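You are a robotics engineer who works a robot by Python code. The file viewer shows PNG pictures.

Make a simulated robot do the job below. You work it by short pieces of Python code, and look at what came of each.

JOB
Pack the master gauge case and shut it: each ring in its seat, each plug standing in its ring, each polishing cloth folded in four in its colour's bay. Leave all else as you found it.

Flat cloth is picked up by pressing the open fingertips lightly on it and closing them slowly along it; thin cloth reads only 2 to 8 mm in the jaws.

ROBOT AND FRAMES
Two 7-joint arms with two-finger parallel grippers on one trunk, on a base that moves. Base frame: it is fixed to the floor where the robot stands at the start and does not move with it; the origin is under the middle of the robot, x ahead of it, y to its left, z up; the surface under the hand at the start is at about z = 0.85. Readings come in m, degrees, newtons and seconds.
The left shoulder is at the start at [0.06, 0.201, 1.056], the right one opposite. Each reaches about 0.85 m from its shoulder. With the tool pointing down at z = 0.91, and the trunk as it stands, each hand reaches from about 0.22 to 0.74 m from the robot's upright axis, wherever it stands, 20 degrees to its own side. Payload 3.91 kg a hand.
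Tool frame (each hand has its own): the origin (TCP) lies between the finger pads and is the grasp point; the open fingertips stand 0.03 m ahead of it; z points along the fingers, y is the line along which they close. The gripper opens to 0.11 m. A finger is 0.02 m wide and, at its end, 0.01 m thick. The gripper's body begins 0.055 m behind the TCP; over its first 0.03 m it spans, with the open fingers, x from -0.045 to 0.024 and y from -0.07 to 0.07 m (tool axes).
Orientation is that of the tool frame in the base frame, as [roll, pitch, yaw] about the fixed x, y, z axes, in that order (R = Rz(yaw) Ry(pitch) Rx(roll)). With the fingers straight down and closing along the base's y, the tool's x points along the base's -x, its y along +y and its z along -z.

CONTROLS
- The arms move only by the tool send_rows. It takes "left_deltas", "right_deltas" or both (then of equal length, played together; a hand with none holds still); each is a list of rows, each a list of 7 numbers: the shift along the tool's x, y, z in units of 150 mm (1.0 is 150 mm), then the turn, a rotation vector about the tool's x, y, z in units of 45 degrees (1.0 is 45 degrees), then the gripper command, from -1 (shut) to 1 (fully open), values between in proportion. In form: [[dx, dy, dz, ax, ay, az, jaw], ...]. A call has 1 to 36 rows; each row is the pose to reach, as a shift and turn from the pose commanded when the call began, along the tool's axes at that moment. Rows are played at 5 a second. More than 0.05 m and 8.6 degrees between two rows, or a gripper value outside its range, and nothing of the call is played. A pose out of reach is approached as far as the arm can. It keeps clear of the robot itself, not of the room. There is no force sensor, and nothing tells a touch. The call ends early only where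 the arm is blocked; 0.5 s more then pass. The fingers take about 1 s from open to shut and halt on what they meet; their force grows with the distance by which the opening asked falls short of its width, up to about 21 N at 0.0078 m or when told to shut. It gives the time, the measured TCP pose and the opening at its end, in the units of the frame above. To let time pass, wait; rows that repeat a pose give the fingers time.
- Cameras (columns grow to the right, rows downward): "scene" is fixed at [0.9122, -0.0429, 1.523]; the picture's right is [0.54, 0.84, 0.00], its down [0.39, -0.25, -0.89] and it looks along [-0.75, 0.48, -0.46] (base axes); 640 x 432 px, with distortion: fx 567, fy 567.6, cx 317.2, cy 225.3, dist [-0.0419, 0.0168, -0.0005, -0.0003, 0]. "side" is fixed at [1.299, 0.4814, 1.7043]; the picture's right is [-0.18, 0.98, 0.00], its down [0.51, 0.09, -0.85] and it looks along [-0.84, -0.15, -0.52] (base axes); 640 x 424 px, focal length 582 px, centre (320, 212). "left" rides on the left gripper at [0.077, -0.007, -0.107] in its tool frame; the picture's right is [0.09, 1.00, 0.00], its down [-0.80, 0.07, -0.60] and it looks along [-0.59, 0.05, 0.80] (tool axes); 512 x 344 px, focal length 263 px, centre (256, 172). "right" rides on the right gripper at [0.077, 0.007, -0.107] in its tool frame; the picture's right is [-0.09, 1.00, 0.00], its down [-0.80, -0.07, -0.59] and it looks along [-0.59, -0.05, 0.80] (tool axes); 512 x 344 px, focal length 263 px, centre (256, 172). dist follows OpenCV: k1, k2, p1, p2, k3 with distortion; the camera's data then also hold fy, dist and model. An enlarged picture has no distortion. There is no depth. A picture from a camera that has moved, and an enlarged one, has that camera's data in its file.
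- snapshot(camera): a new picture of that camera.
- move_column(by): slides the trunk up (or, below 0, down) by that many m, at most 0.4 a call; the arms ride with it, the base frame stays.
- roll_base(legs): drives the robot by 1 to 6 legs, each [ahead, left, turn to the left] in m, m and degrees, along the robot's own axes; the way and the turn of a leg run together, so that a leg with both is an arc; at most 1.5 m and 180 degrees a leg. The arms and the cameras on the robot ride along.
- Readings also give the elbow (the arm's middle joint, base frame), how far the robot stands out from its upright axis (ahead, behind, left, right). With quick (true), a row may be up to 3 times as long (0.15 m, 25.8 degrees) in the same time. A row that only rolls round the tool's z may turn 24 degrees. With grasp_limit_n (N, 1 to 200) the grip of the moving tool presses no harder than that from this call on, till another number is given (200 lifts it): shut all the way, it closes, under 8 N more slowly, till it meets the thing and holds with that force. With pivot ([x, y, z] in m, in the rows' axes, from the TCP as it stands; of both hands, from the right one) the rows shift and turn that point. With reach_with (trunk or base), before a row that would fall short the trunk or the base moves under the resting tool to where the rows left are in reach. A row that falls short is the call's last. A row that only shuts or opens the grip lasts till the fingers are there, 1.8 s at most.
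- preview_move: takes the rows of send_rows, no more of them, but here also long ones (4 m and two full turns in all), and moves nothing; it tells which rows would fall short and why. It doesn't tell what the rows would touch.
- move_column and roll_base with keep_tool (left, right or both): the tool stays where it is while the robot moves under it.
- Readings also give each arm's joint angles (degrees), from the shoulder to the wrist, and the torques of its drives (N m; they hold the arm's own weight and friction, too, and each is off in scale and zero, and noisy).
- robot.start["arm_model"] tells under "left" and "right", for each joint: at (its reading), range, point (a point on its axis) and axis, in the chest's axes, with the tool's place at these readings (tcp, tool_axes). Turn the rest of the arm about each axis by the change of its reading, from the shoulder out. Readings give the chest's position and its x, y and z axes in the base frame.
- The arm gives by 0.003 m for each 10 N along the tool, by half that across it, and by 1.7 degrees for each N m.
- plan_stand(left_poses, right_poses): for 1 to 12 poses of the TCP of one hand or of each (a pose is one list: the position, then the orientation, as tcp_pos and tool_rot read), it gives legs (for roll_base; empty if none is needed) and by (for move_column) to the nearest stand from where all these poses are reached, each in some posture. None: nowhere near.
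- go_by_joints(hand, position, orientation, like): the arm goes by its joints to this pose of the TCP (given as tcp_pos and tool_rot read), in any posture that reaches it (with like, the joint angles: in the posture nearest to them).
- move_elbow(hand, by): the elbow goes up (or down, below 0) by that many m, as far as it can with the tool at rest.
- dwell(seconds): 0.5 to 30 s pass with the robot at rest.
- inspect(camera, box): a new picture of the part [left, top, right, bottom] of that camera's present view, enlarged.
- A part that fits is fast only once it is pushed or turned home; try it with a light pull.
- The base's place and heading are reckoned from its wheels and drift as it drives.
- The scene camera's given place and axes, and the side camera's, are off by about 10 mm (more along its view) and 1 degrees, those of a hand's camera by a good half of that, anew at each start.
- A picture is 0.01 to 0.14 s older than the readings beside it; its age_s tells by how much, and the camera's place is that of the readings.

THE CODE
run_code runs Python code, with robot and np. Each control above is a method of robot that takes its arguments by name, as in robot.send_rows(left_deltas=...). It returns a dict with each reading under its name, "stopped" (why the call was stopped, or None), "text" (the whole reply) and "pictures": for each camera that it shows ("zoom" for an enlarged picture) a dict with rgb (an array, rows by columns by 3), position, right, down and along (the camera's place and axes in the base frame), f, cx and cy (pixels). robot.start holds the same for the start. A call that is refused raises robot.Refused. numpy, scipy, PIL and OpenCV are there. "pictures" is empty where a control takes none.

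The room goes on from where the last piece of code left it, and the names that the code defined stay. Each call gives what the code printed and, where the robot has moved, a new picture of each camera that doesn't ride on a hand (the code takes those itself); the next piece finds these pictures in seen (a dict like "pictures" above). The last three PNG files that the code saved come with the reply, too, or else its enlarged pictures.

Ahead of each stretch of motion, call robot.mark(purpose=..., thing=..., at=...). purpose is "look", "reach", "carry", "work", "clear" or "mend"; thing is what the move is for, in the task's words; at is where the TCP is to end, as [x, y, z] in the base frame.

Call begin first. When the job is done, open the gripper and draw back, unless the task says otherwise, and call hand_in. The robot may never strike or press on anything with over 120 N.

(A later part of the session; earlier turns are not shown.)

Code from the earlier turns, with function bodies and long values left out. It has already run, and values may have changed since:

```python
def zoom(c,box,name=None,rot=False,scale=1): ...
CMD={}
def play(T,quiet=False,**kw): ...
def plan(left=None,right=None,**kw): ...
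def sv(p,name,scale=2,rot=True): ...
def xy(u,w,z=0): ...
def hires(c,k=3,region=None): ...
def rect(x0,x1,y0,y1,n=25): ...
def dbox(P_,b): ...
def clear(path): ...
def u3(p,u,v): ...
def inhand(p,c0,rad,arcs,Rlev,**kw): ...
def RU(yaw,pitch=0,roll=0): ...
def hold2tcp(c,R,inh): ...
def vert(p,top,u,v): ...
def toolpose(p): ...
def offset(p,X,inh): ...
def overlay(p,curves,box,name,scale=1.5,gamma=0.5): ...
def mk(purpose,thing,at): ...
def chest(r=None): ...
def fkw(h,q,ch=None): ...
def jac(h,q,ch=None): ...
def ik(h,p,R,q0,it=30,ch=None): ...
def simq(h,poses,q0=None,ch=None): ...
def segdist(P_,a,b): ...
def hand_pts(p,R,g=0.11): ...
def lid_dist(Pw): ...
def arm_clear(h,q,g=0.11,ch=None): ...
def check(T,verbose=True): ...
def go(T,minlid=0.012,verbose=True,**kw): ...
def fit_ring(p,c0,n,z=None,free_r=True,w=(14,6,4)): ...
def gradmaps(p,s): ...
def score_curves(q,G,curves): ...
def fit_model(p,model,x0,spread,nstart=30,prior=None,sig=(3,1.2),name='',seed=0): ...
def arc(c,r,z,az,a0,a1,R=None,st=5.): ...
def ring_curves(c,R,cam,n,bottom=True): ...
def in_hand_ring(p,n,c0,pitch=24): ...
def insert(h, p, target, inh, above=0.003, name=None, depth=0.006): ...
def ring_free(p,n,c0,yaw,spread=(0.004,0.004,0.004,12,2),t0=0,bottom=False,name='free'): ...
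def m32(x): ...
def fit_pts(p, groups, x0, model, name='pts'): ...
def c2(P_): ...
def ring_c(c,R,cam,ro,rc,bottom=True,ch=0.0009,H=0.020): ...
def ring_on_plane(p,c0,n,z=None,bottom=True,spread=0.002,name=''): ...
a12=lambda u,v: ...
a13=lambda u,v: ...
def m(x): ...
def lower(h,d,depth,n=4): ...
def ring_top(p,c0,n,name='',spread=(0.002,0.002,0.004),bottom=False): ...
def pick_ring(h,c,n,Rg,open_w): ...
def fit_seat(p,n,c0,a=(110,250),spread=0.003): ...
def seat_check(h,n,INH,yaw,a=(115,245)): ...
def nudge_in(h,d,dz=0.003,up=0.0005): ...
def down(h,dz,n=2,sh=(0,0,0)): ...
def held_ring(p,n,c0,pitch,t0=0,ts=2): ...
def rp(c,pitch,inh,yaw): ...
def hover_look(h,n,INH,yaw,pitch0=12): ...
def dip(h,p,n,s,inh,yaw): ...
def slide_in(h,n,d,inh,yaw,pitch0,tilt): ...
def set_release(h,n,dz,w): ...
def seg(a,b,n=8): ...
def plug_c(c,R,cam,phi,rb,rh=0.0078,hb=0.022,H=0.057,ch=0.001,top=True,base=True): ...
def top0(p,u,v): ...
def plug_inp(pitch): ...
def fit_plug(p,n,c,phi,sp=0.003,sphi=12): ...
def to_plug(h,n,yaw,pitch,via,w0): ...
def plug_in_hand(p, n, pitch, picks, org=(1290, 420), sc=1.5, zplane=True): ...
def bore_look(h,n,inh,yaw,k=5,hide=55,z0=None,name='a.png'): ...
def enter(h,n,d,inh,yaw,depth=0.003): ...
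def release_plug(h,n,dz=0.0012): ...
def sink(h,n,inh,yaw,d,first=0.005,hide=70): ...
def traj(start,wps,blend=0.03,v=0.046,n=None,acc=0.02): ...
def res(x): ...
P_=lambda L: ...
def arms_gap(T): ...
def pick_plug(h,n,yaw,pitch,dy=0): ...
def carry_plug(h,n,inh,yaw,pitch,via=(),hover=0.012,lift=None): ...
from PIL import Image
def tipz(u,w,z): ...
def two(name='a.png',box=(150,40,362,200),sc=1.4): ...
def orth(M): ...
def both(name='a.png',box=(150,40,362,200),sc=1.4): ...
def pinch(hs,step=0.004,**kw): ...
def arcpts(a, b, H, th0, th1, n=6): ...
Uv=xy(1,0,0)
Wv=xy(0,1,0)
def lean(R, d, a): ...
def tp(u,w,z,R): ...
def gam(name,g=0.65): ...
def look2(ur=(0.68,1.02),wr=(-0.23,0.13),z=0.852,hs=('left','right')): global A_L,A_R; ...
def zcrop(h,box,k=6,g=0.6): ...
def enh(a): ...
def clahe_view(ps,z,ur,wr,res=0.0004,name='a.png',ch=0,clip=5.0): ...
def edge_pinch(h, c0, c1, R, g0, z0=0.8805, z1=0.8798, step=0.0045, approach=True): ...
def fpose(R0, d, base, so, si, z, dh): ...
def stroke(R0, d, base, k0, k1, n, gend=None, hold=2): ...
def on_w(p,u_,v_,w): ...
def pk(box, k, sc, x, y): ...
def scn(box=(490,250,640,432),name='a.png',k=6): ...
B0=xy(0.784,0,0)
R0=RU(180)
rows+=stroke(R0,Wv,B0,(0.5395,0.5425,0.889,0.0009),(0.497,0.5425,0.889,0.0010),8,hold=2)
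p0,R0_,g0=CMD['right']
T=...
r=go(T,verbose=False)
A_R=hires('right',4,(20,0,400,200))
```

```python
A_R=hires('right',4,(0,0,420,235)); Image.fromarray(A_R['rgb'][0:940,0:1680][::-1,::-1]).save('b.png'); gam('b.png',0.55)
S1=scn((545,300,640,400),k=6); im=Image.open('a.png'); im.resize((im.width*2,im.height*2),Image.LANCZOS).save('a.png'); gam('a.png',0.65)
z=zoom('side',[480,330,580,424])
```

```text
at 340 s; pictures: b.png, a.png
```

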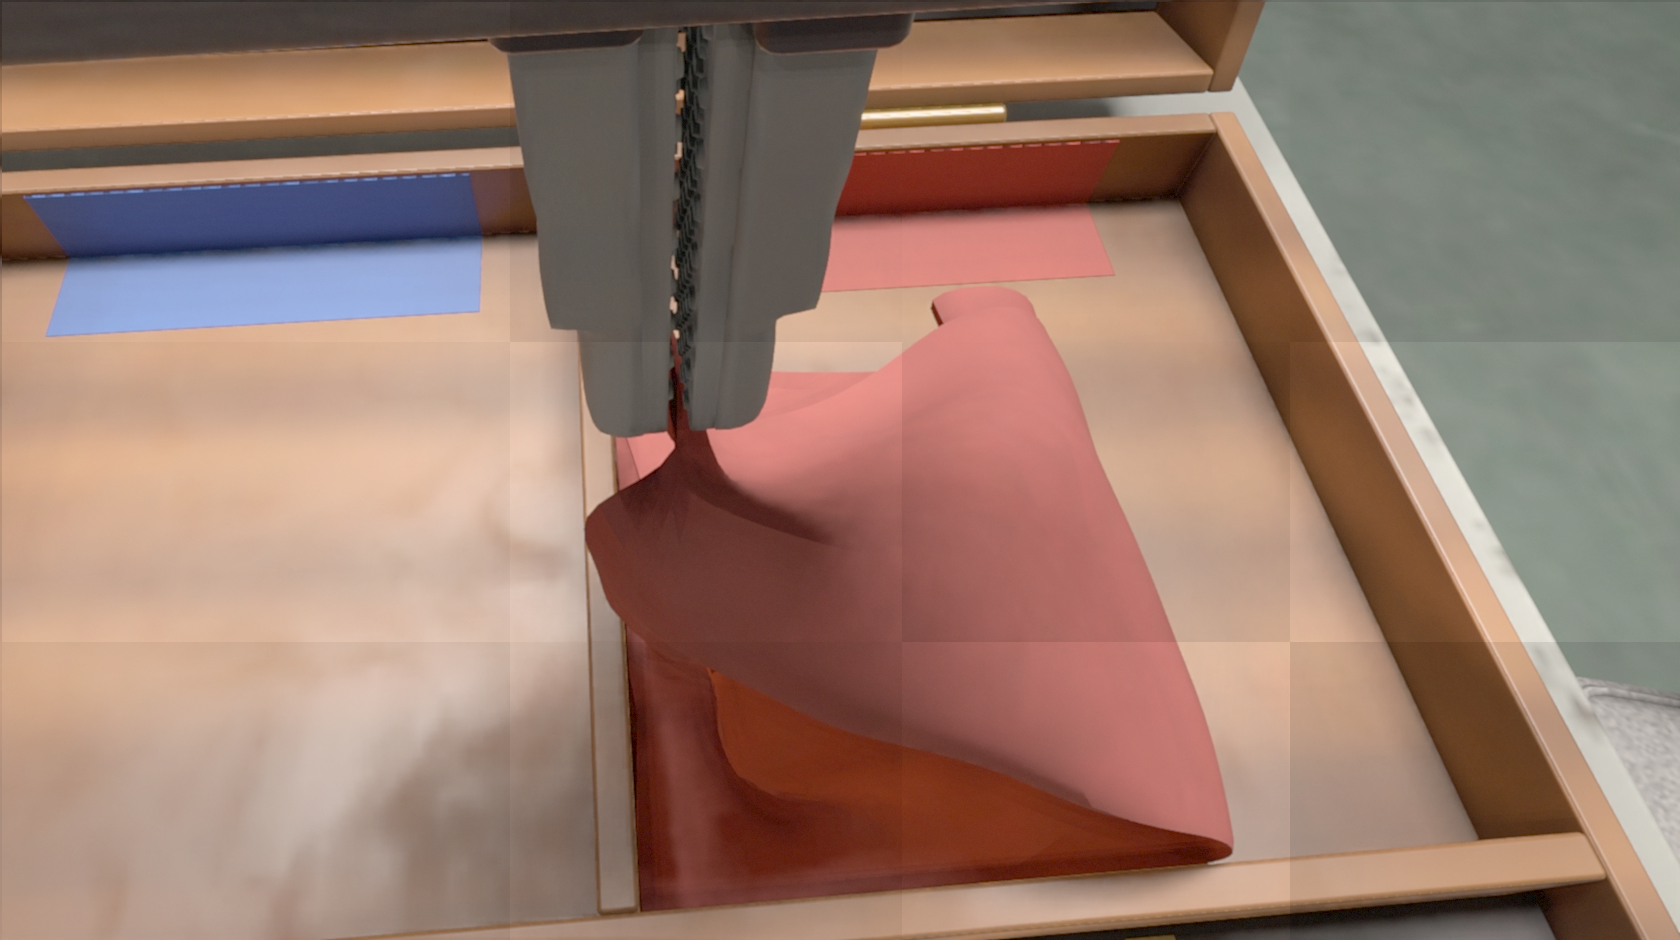

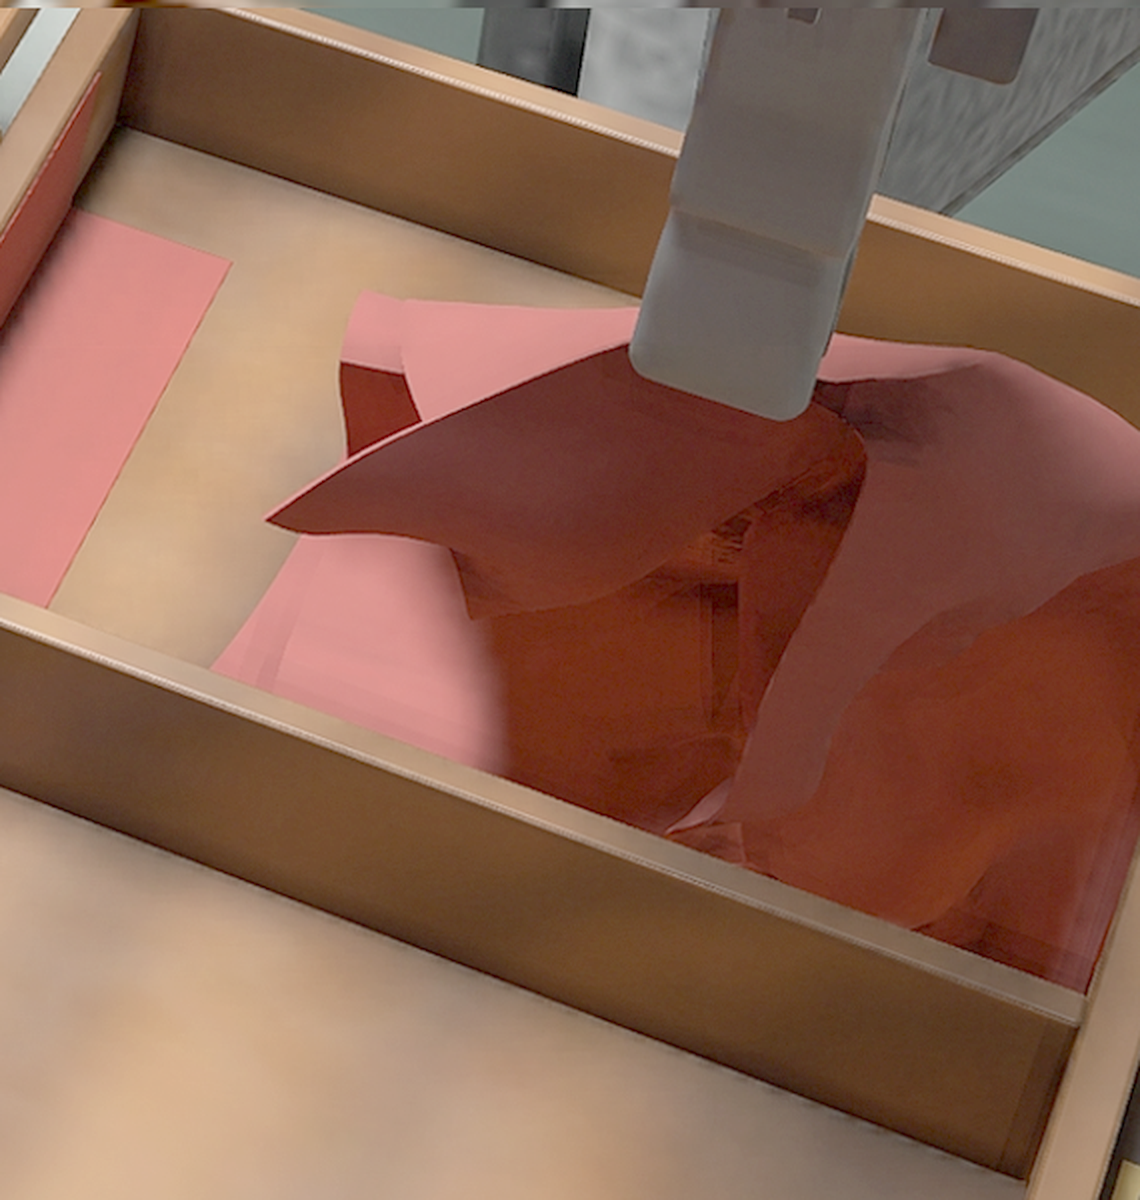

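```python
mk('mend','red polishing cloth',xy(0.812,0.50,0.90))
T=plan(right=[(xy(0.806,0.515,0.968),RU(180),0.0,0.3),(xy(0.812,0.522,0.930),RU(180),0.0,0.25),(xy(0.813,0.502,0.903),RU(180),0.0,0.2)],blend=0.012)
r=go(T,verbose=False)
A_R=hires('right',4,(0,0,420,235)); Image.fromarray(A_R['rgb'][0:940,0:1680][::-1,::-1]).save('b.png'); gam('b.png',0.65)
S1=scn((535,300,640,400),k=6); im=Image.open('a.png'); im.resize((int(im.width*1.6),int(im.height*1.6)),Image.LANCZOS).save('a.png'); gam('a.png',0.8)
clahe_view([A_R],0.863,(0.68,0.88),(0.43,0.65),res=0.0003,name='c.png',clip=3)
```

```text
t=342.3 stopped=None
 right pos [0.5666, 0.7688, 0.9032] rot [-179.7, -0.1, 22.1] gap 0.0017 err_mm [ 0.9 -1.2  0.2] 0.3deg q [26.7, 36.5, -18.1, 75.2, -5.6, 56.6, -39.0]
at 342 s; pictures: scene, side, b.png, a.png, c.png
```

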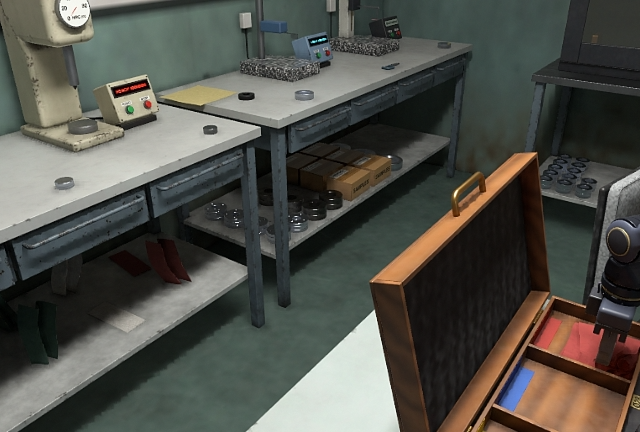

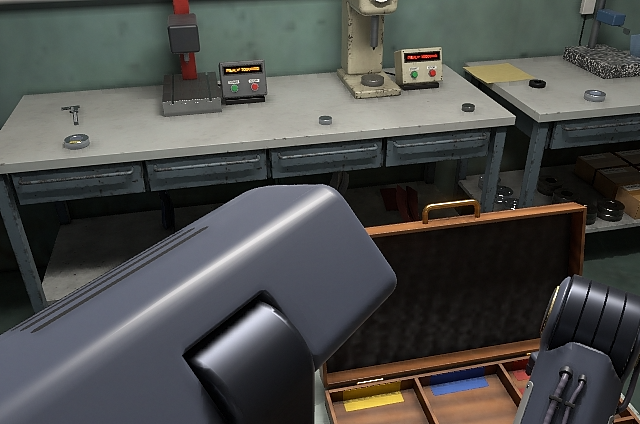

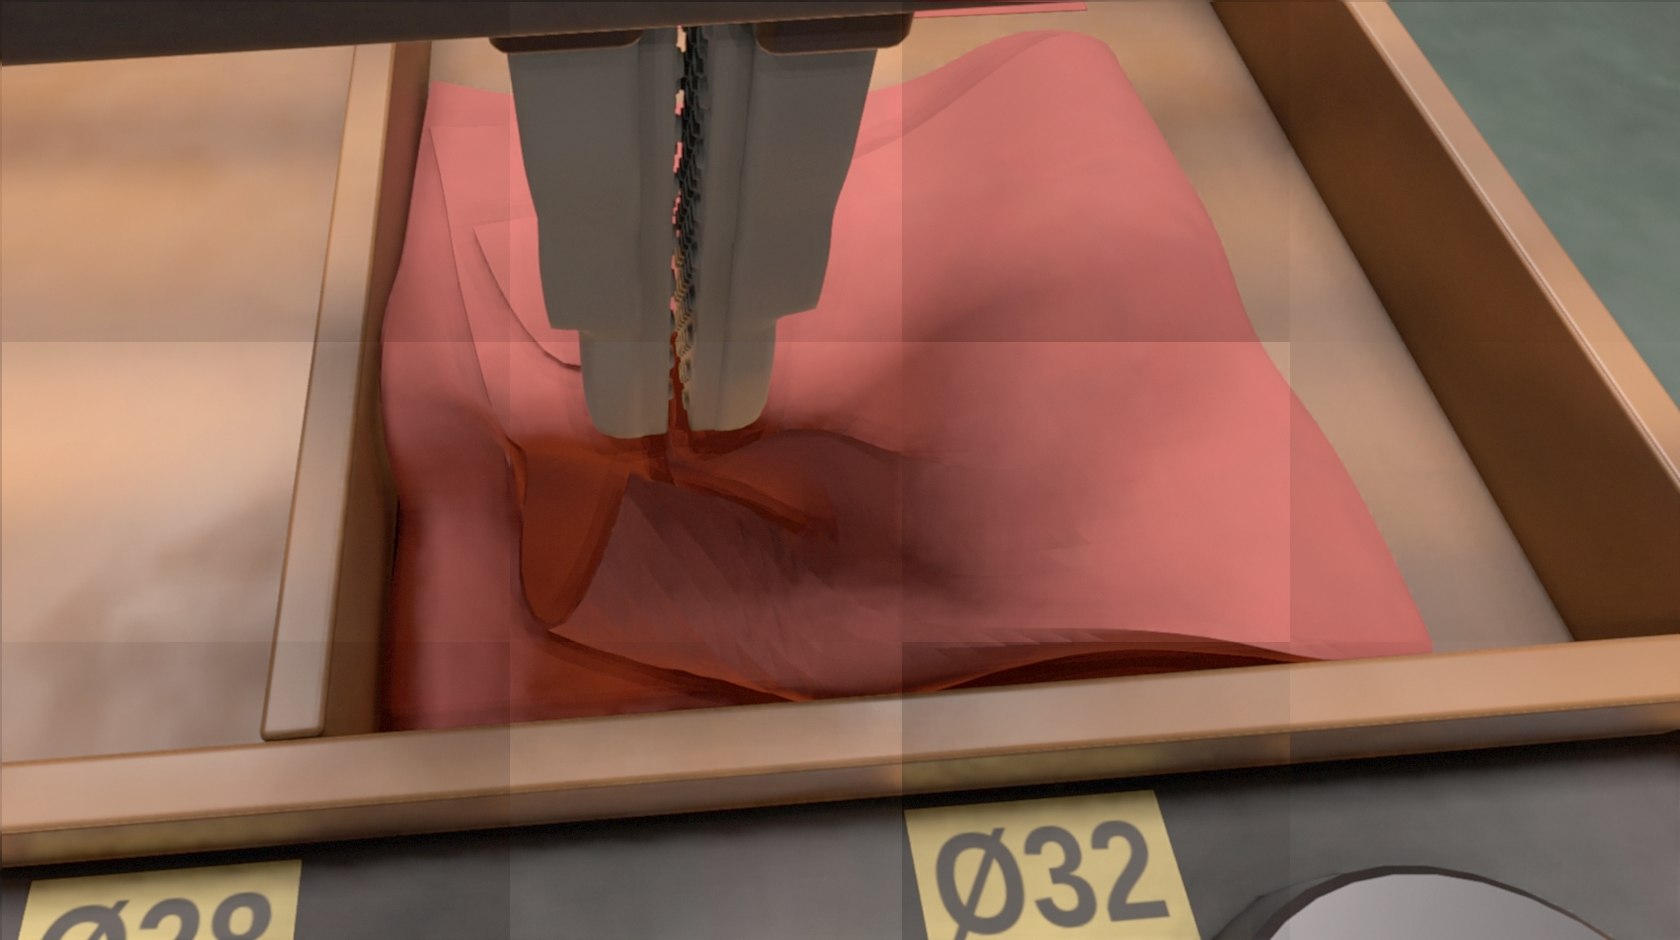

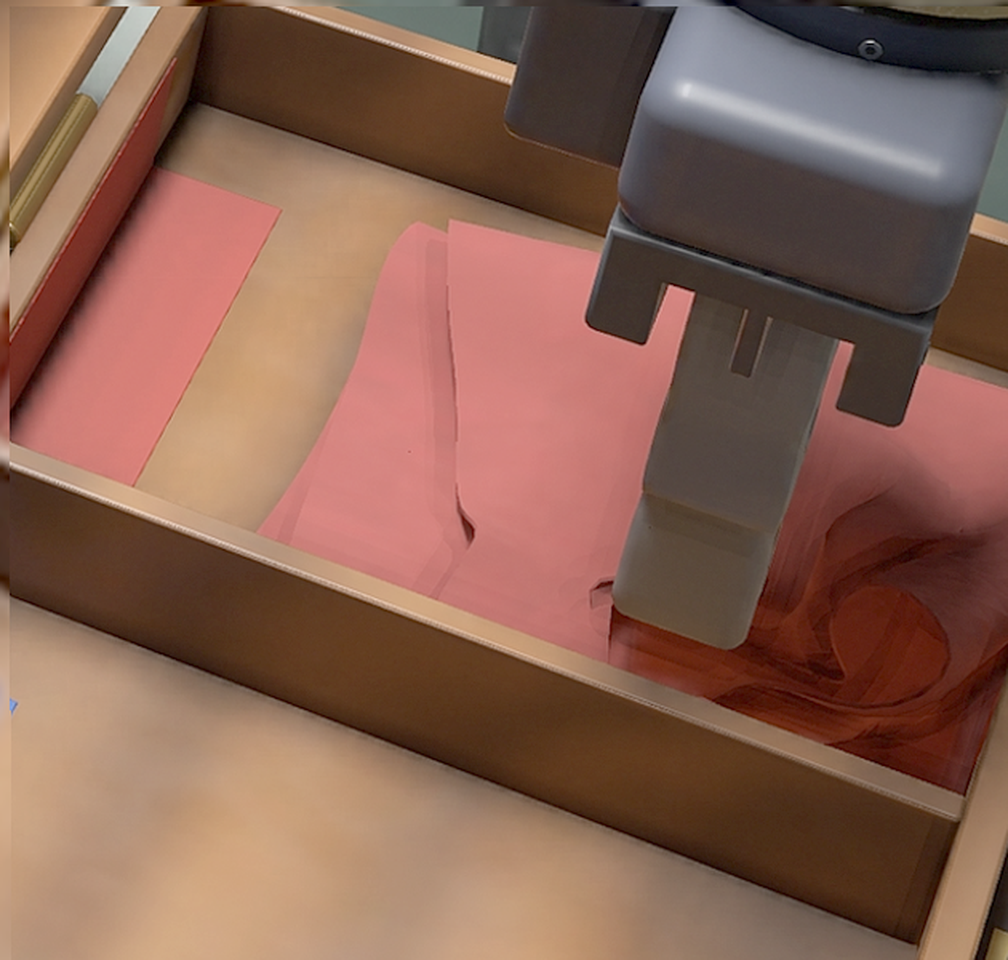

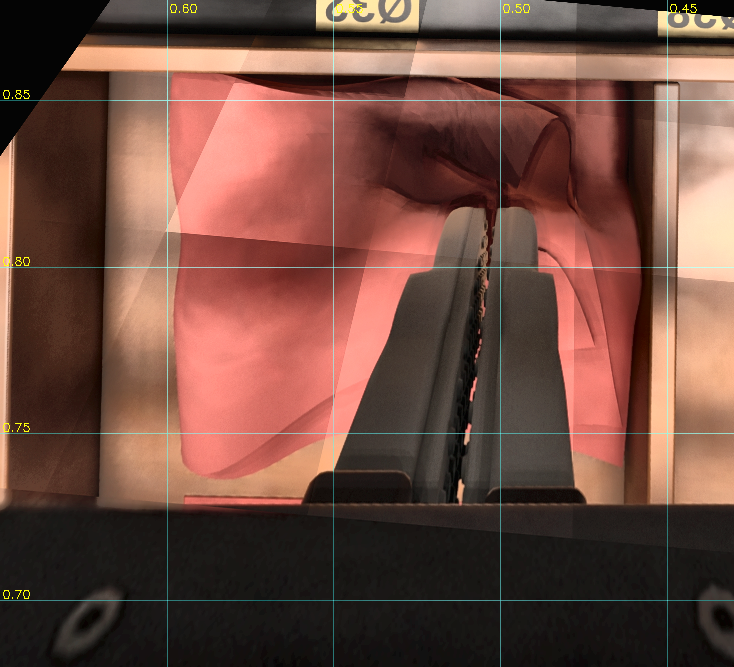

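```python
T=plan(right=[(xy(0.788,0.499,0.900),RU(180),0.0,0.2),(xy(0.788,0.499,0.8897),RU(180),0.0,0.12),(xy(0.773,0.516,0.8897),RU(180),0.0,0.12)],blend=0.002)
r=go(T,verbose=False); print(r['right_joint torques'])
def bay_look(wc=0.54,sbox=(535,300,640,400)):
    global A_R
    A_R=hires('right',4,(0,0,512,235)); Image.fromarray(A_R['rgb'][0:940,:][::-1,::-1]).resize((1536,705),Image.LANCZOS).save('b.png'); gam('b.png',0.7)
    scn(sbox,k=6); im=Image.open('a.png'); im.resize((int(im.width*1.5),int(im.height*1.5)),Image.LANCZOS).save('a.png')
    clahe_view([A_R],0.863,(0.68,0.88),(wc-0.11,wc+0.11),res=0.0003,name='c.png',clip=3)
bay_look()
```

```text
t=344.4 stopped=None
 right pos [0.5245, 0.7661, 0.893] rot [-179.8, 0.0, 22.1] gap 0.0017 err_mm [ 1.1 -1.9  3.3] 0.2deg q [27.6, 44.0, -16.9, 63.0, -4.4, 61.5, -38.4]
[-3.61, -12.1, 0.61, -3.88, -0.03, -0.62, -0.05]
at 344 s; pictures: scene, side, b.png, a.png, c.png
```

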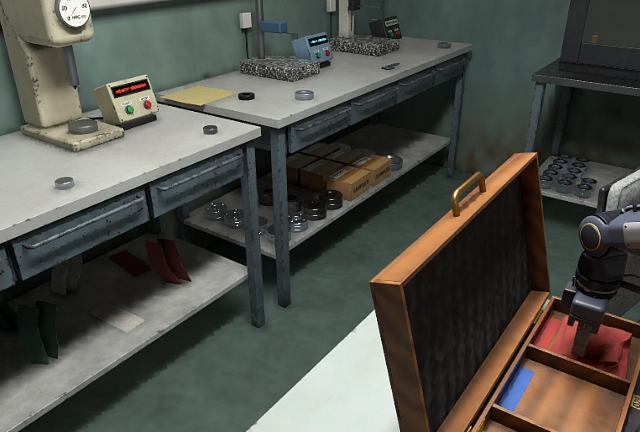

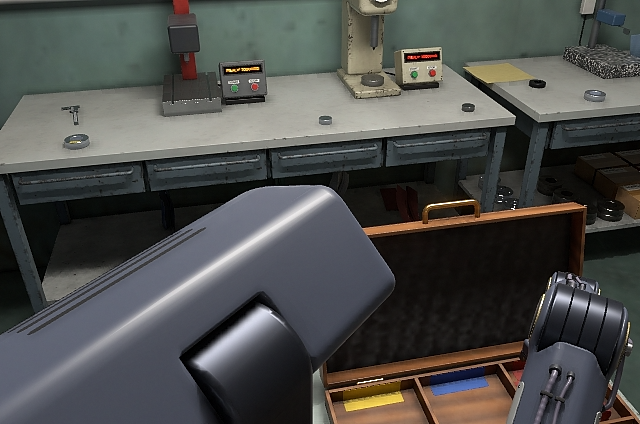

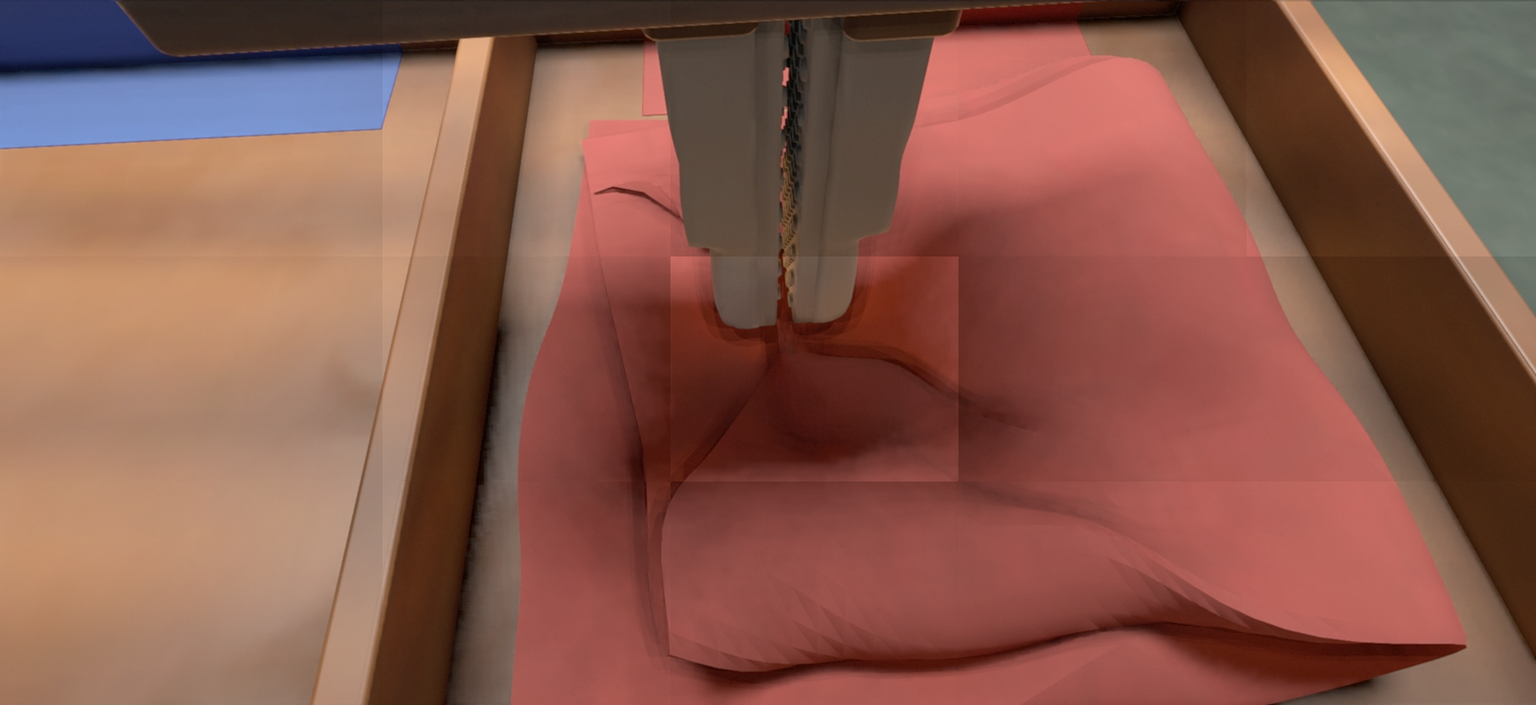

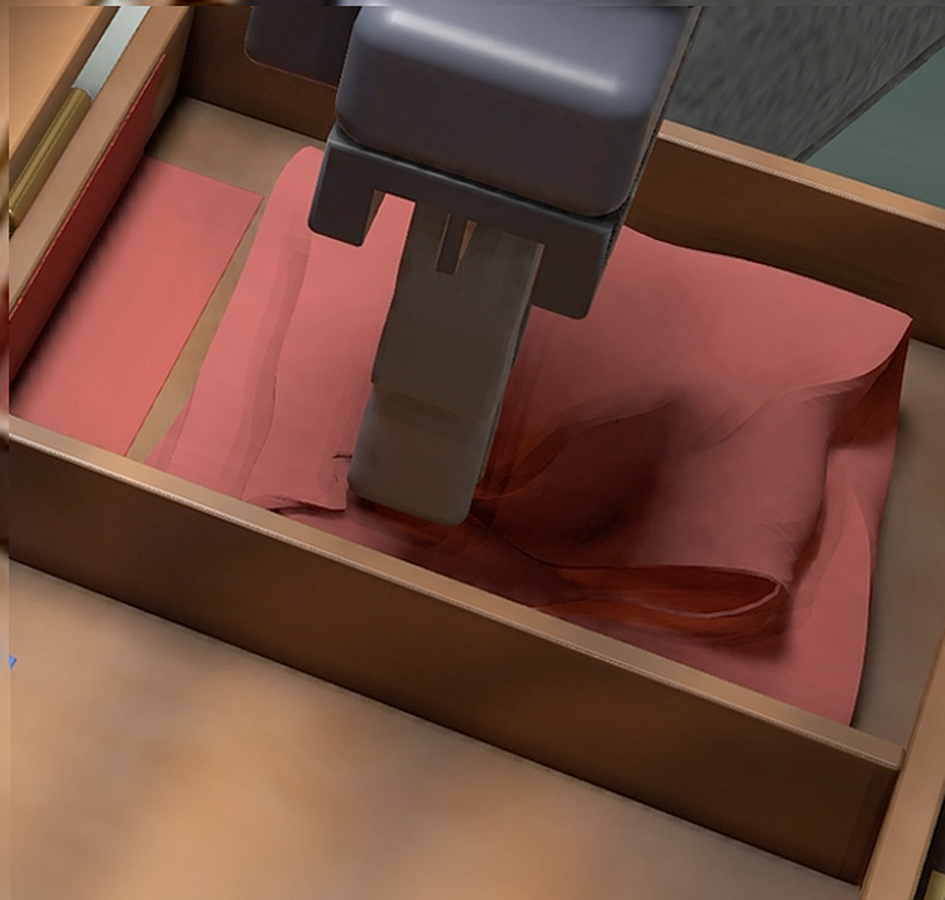

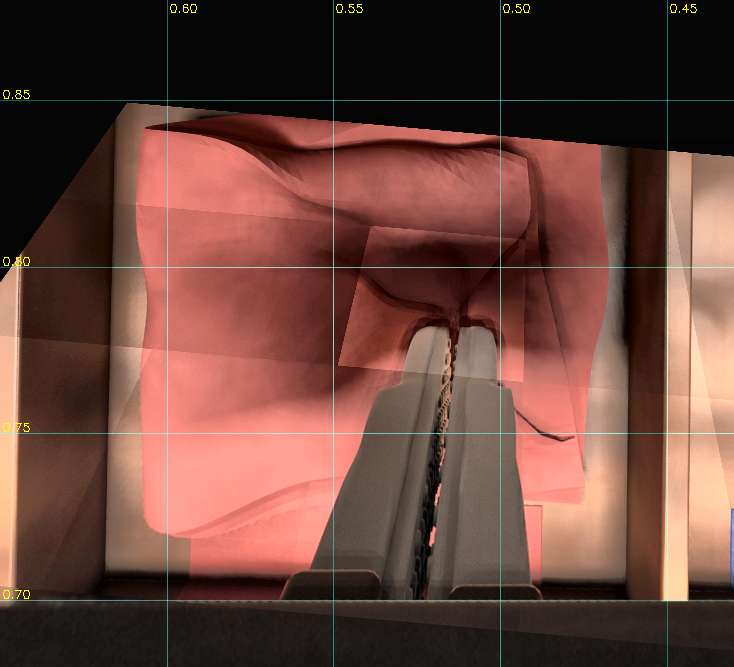

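```python
P1=xy(0.773,0.516,0.8922)
mk('clear','red polishing cloth',xy(0.79,0.50,0.98))
r=play({'right':[(P1+[0,0,-0.0006],RU(180),0.008),(P1,RU(180),0.014),(P1+[0,0,0.0006],RU(180),0.02),(P1+[0,0,0.0012],RU(180),0.02),(P1+[0,0,0.002],RU(180),0.02)]})
r=go(plan(right=[(P1+[0,0,0.04],RU(180),0.02,0.5),(xy(0.80,0.46,0.99),RU(180),0.02,0.8)],blend=0.015),verbose=False)
bay_look()
```

```text
t=346.1 stopped=None
 right pos [0.5232, 0.7674, 0.8944] rot [-180.0, -0.1, 22.0] gap 0.0204 err_mm [-0.2 -0.6  0.2] 0.1deg q [27.7, 43.9, -16.9, 62.8, -4.4, 61.9, -38.5]
t=347.7 stopped=None
 right pos [0.5705, 0.7266, 0.9903] rot [-179.9, -0.1, 22.0] gap 0.0204 err_mm [1.1 0.4 0.3] 0.1deg q [18.2, 28.3, -18.4, 75.0, -8.8, 66.9, -32.4]
at 348 s; pictures: scene, side, b.png, a.png, c.png
```

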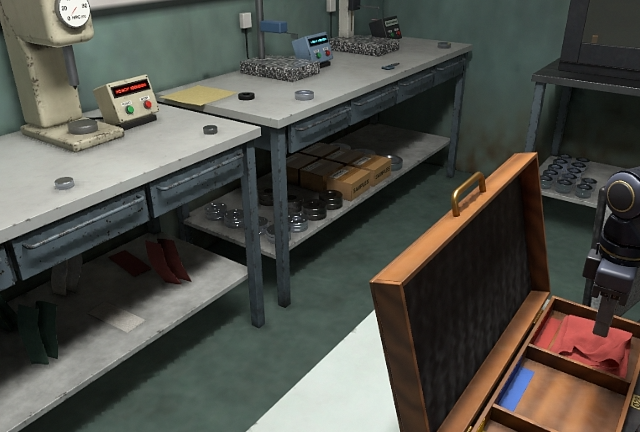

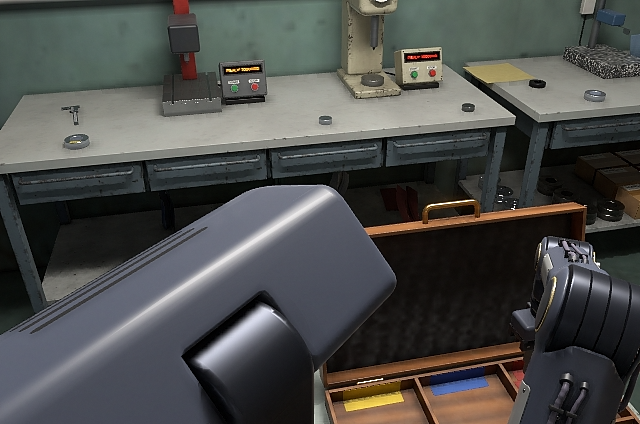

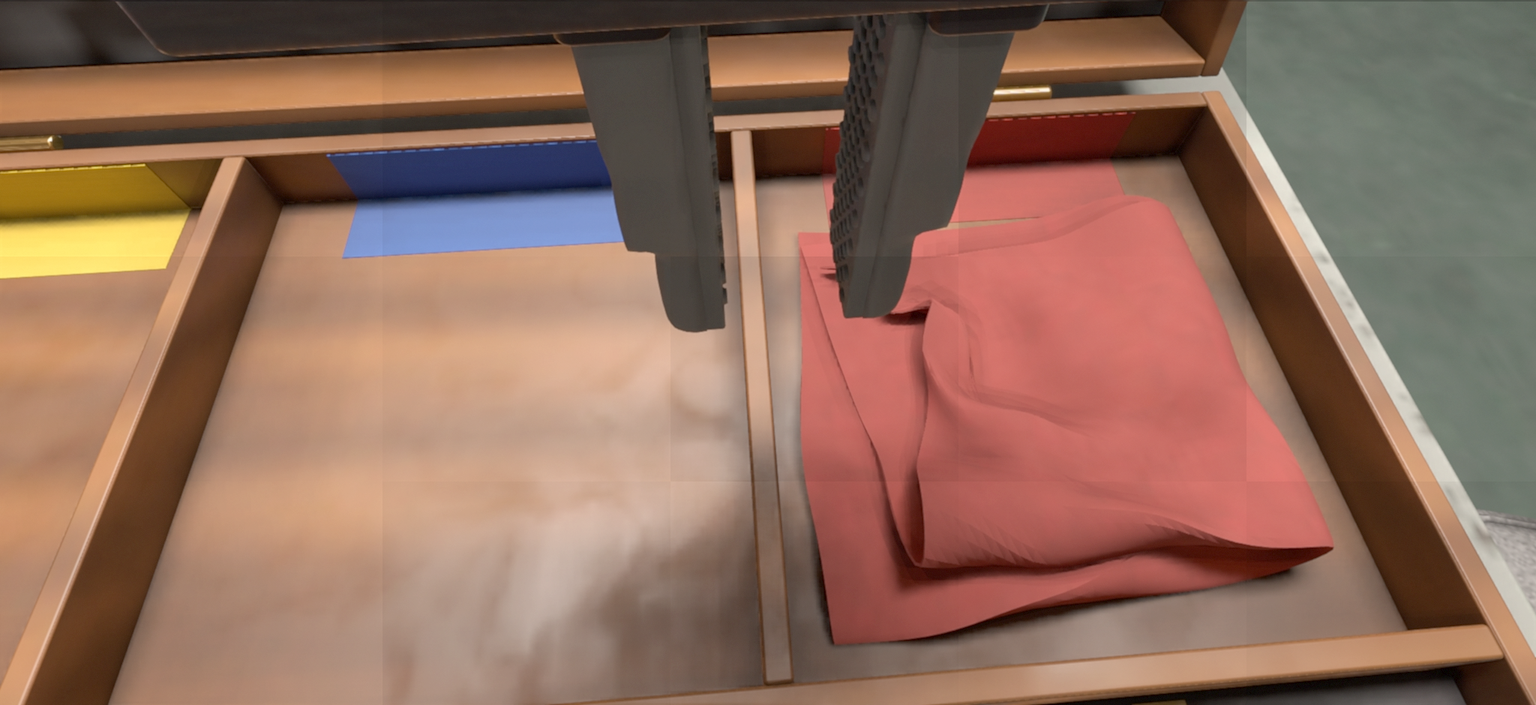

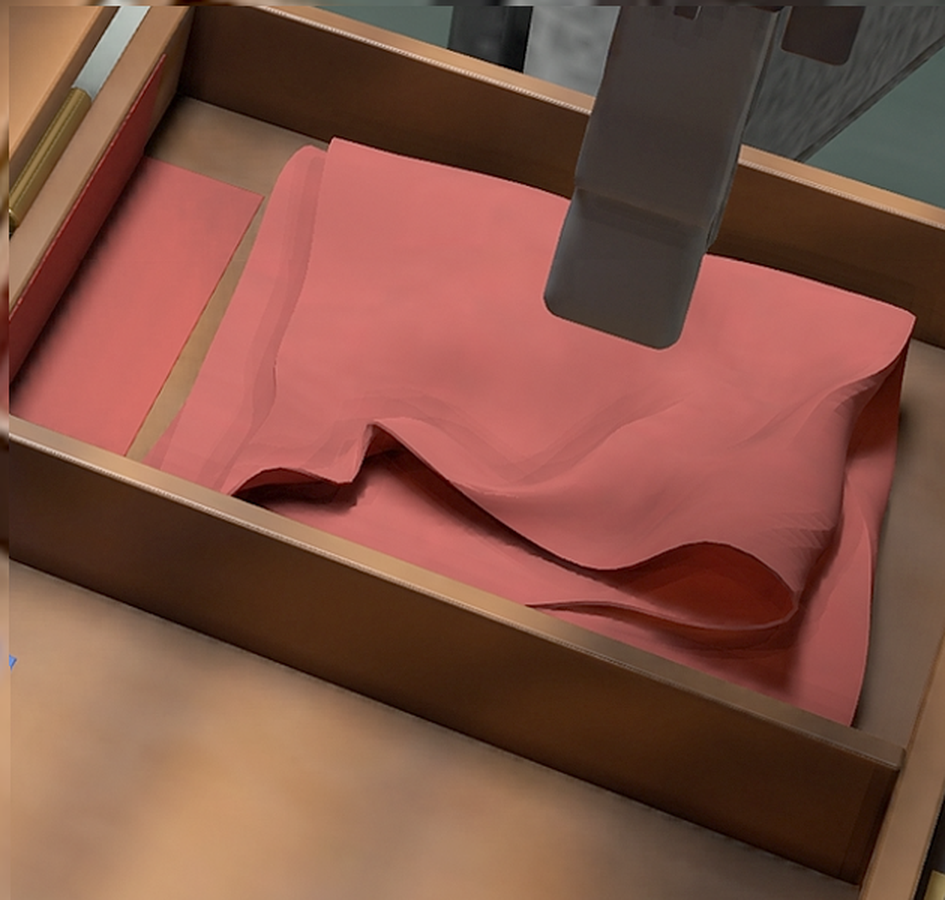

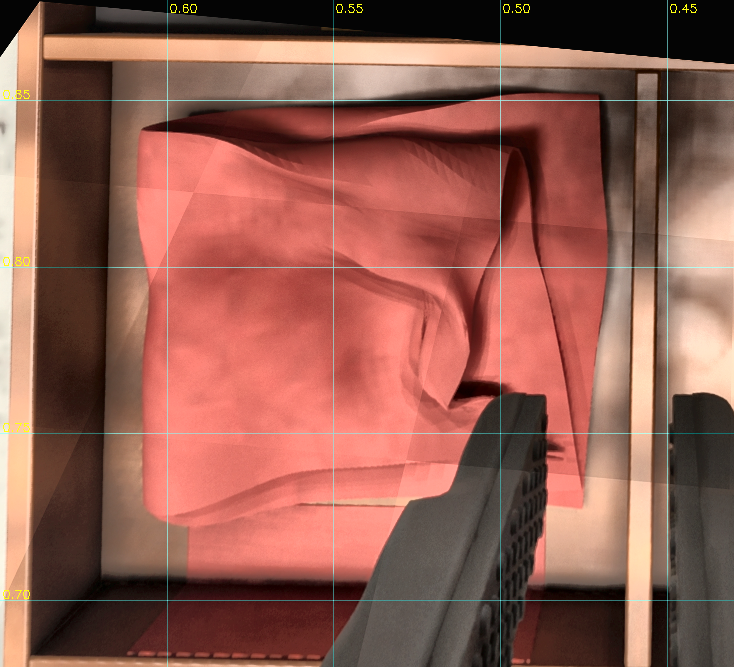

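```python
mk('reach','blue polishing cloth',xy(0.748,-0.235,0.88))
T=plan(right=[(xy(0.81,0.10,1.03),RU(225),0.033),(xy(0.755,-0.232,0.95),RU(270),0.033,0.9)],
       left=[(xy(0.745,-0.445,0.95),RU(90),0.033)],blend=0.08)
print(arms_gap(T))
r=go(T)
look2(ur=(0.66,1.0),wr=(-0.52,-0.16))
```

```text
0.10325755797458064
left end q [ 32.  32.  18.  82. -32.  64. -93.] margins [ 81.  86. 116.  55. 132.  50.  64.] lid 0.451 elbow [ 1.02 -0.43  1.29] maxstep 3
right end q [-39.  71.  12.  49. -26.  77. -37.] margins [ 90.  47. 129.  47. 138.  38. 135.] lid 0.101 elbow [0.94 0.01 1.23] maxstep 9
19 rows: every row is in reach
t=352.6 stopped=None
 left pos [0.8586, -0.1336, 0.9491] rot [-179.9, 0.0, -68.1] gap 0.0329 err_mm [ 1.1 -0.1 -0.9] 0.1deg q [31.9, 31.8, 17.4, 82.9, -31.7, 63.7, -92.5]
 right pos [0.7877, 0.0681, 0.9497] rot [179.9, -0.2, 112.1] gap 0.0336 err_mm [ 0.8  0.4 -0.3] 0.2deg q [-38.8, 70.6, 12.0, 49.9, -26.4, 76.5, -37.1]
at 353 s; pictures: scene, side, b.png, c.png, a.png
```

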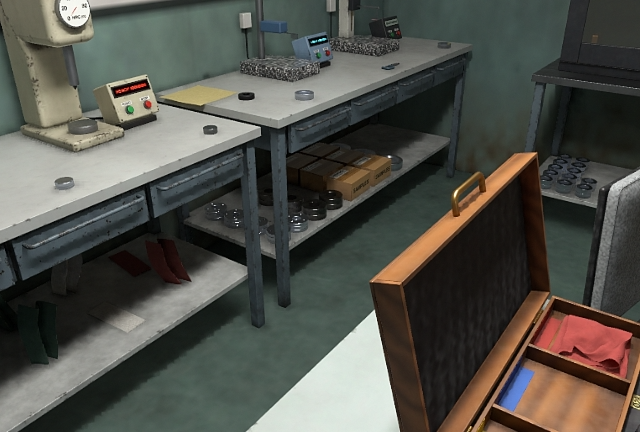

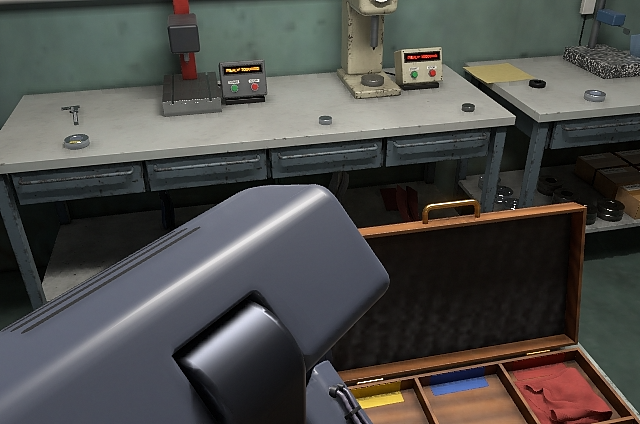

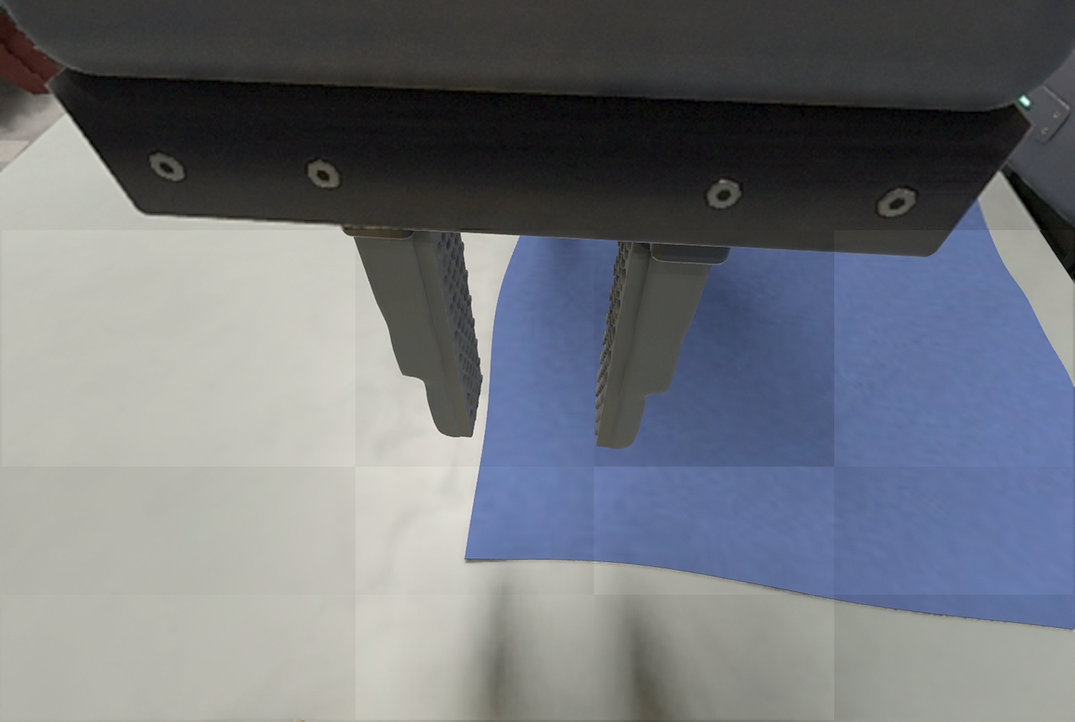

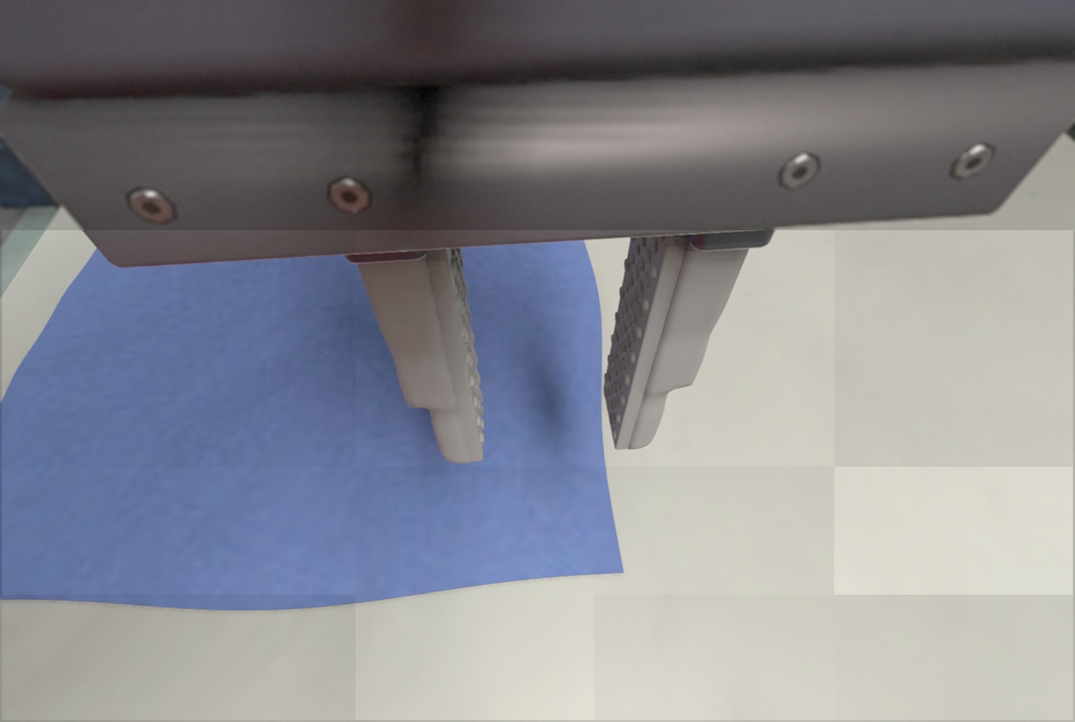

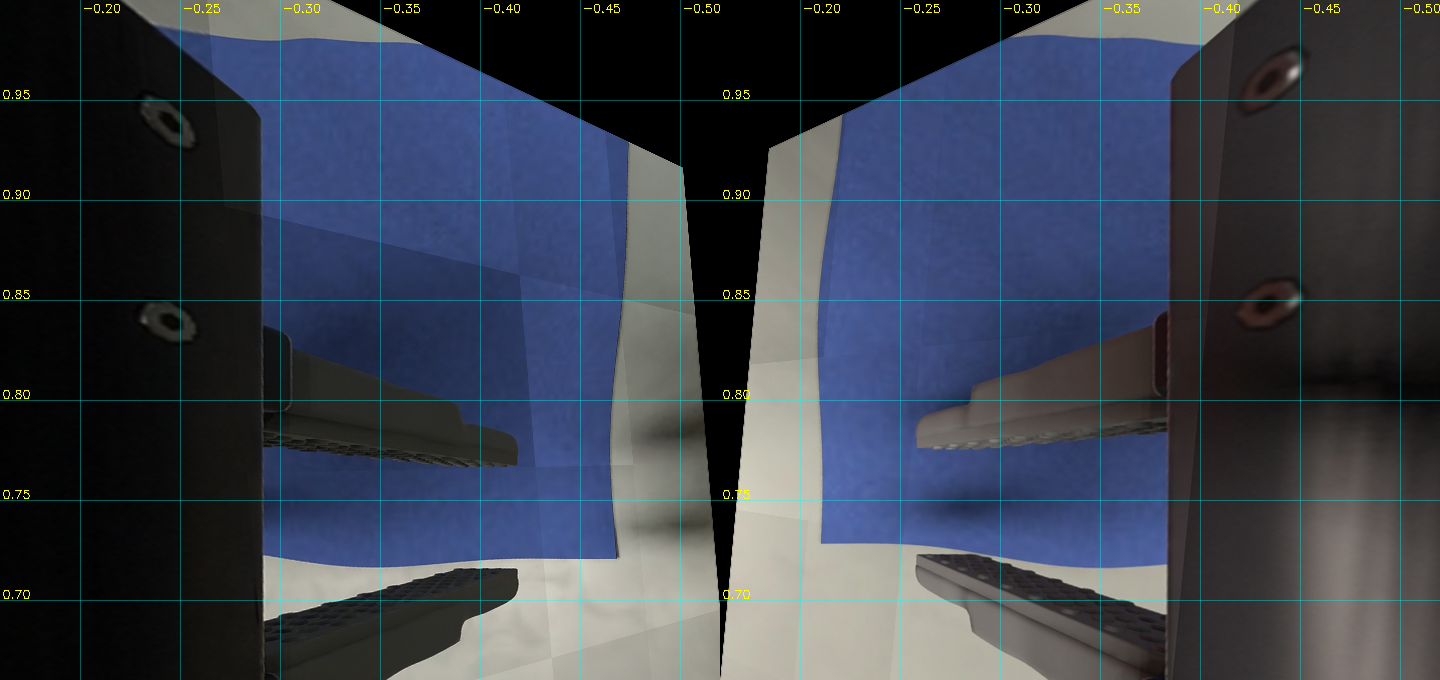

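```python
BL=xy(0,-0.440,0); BR=xy(0,-0.239,0)
kL=(0.728,0.761,0.8795,0.0); kR=(0.735,0.768,0.8795,0.0)
a=fpose(RU(90),Uv,BL,*kL); b=fpose(RU(270),Uv,BR,*kR)
T=plan(left=[(a[0]+[0,0,0.012],a[1],0.033,0.6),(a[0],a[1],0.033,0.12)],right=[(b[0]+[0,0,0.012],b[1],0.033,0.6),(b[0],b[1],0.033,0.12)],blend=0.005)
T['left']+=stroke(RU(90),Uv,BL,kL,(0.755,0.757,0.8795,0),7,gend=0.0,hold=3); T['right']+=stroke(RU(270),Uv,BR,kR,(0.762,0.764,0.8795,0),7,gend=0.0,hold=3)
r=go(T,verbose=False)
for h in ('left','right'): print(h,r[h+'_joint torques'])
both()
```

```text
t=356.7 stopped=None
 left pos [0.865, -0.1246, 0.8811] rot [179.8, 0.2, -67.9] gap 0.0074 err_mm [-0.8  0.2  1.6] 0.3deg q [34.0, 36.8, 16.4, 88.4, -35.9, 53.6, -88.8]
 right pos [0.7967, 0.0637, 0.8806] rot [-179.7, 0.1, 111.8] gap 0.0001 err_mm [-0.3 -0.5  1.1] 0.4deg q [-38.2, 75.4, 10.7, 53.7, -27.5, 67.5, -34.7]
left [-3.06, -9.23, 2.29, -2.53, -0.2, 0.23, -0.01]
right [-4.77, -14.64, 2.24, -3.03, 0.12, 0.11, -0.02]
at 357 s; pictures: scene, side, a.png
```

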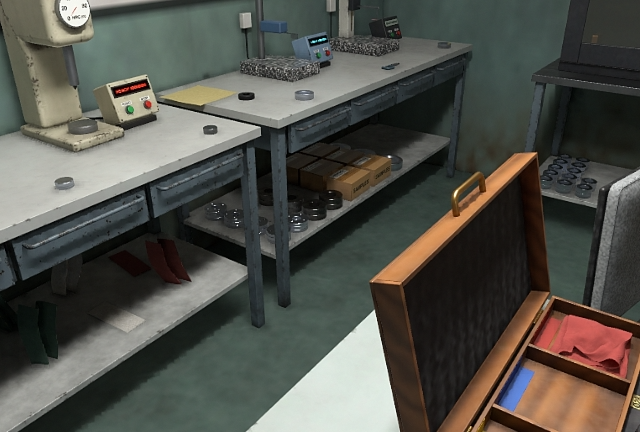

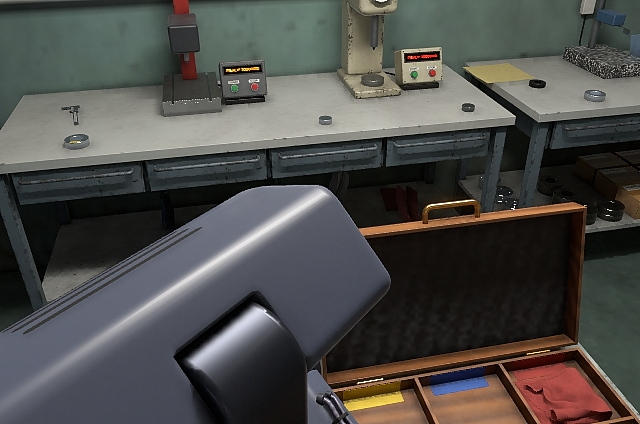

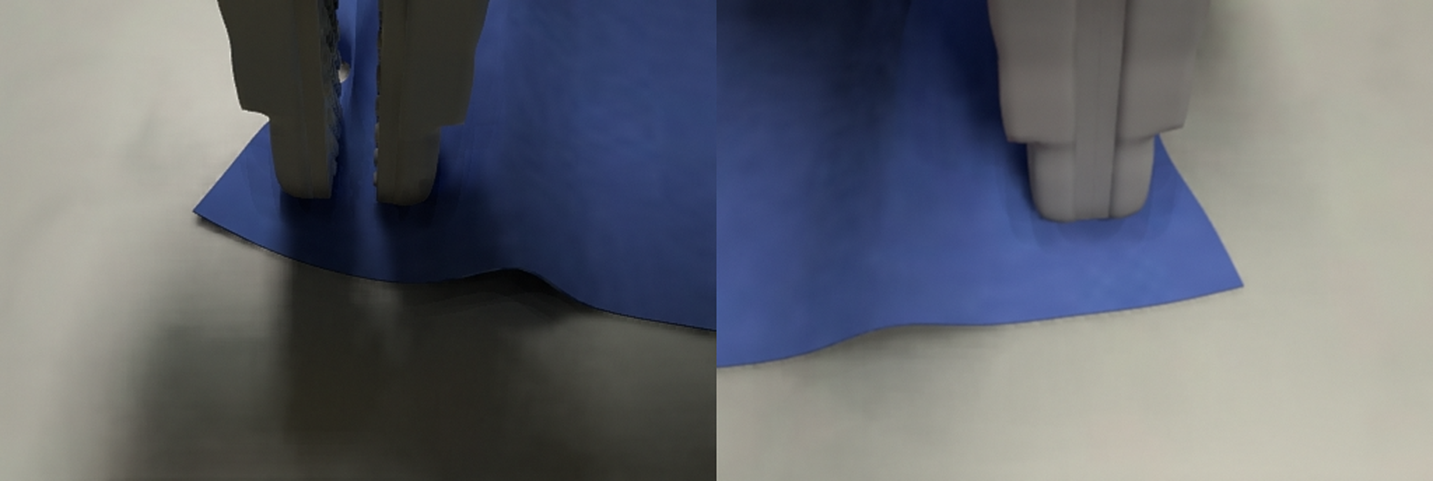

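```python
mk('mend','blue polishing cloth',xy(0.765,-0.239,0.89))
T={h:[(CMD[h][0]+[0,0,0.004],CMD[h][1],0.02),(CMD[h][0]+[0,0,0.009],CMD[h][1],0.046),(CMD[h][0]+[0,0,0.012],CMD[h][1],0.046),(CMD[h][0]+[0,0,0.013],CMD[h][1],0.046)] for h in ('left','right')}
r=play(T)
look2(ur=(0.68,0.90),wr=(-0.52,-0.16),z=0.851)
```

```text
t=357.8 stopped=None
 left pos [0.8672, -0.1234, 0.8927] rot [179.9, 0.2, -67.9] gap 0.0465 err_mm [1.4 1.4 0.2] 0.2deg q [33.9, 35.4, 16.8, 88.5, -35.2, 54.9, -89.2]
 right pos [0.7956, 0.0639, 0.8926] rot [179.9, -0.4, 111.8] gap 0.0465 err_mm [-1.4 -0.3  0.1] 0.5deg q [-38.4, 74.7, 10.9, 52.9, -27.1, 69.6, -35.1]
at 358 s; pictures: scene, side, b.png, c.png, a.png
```

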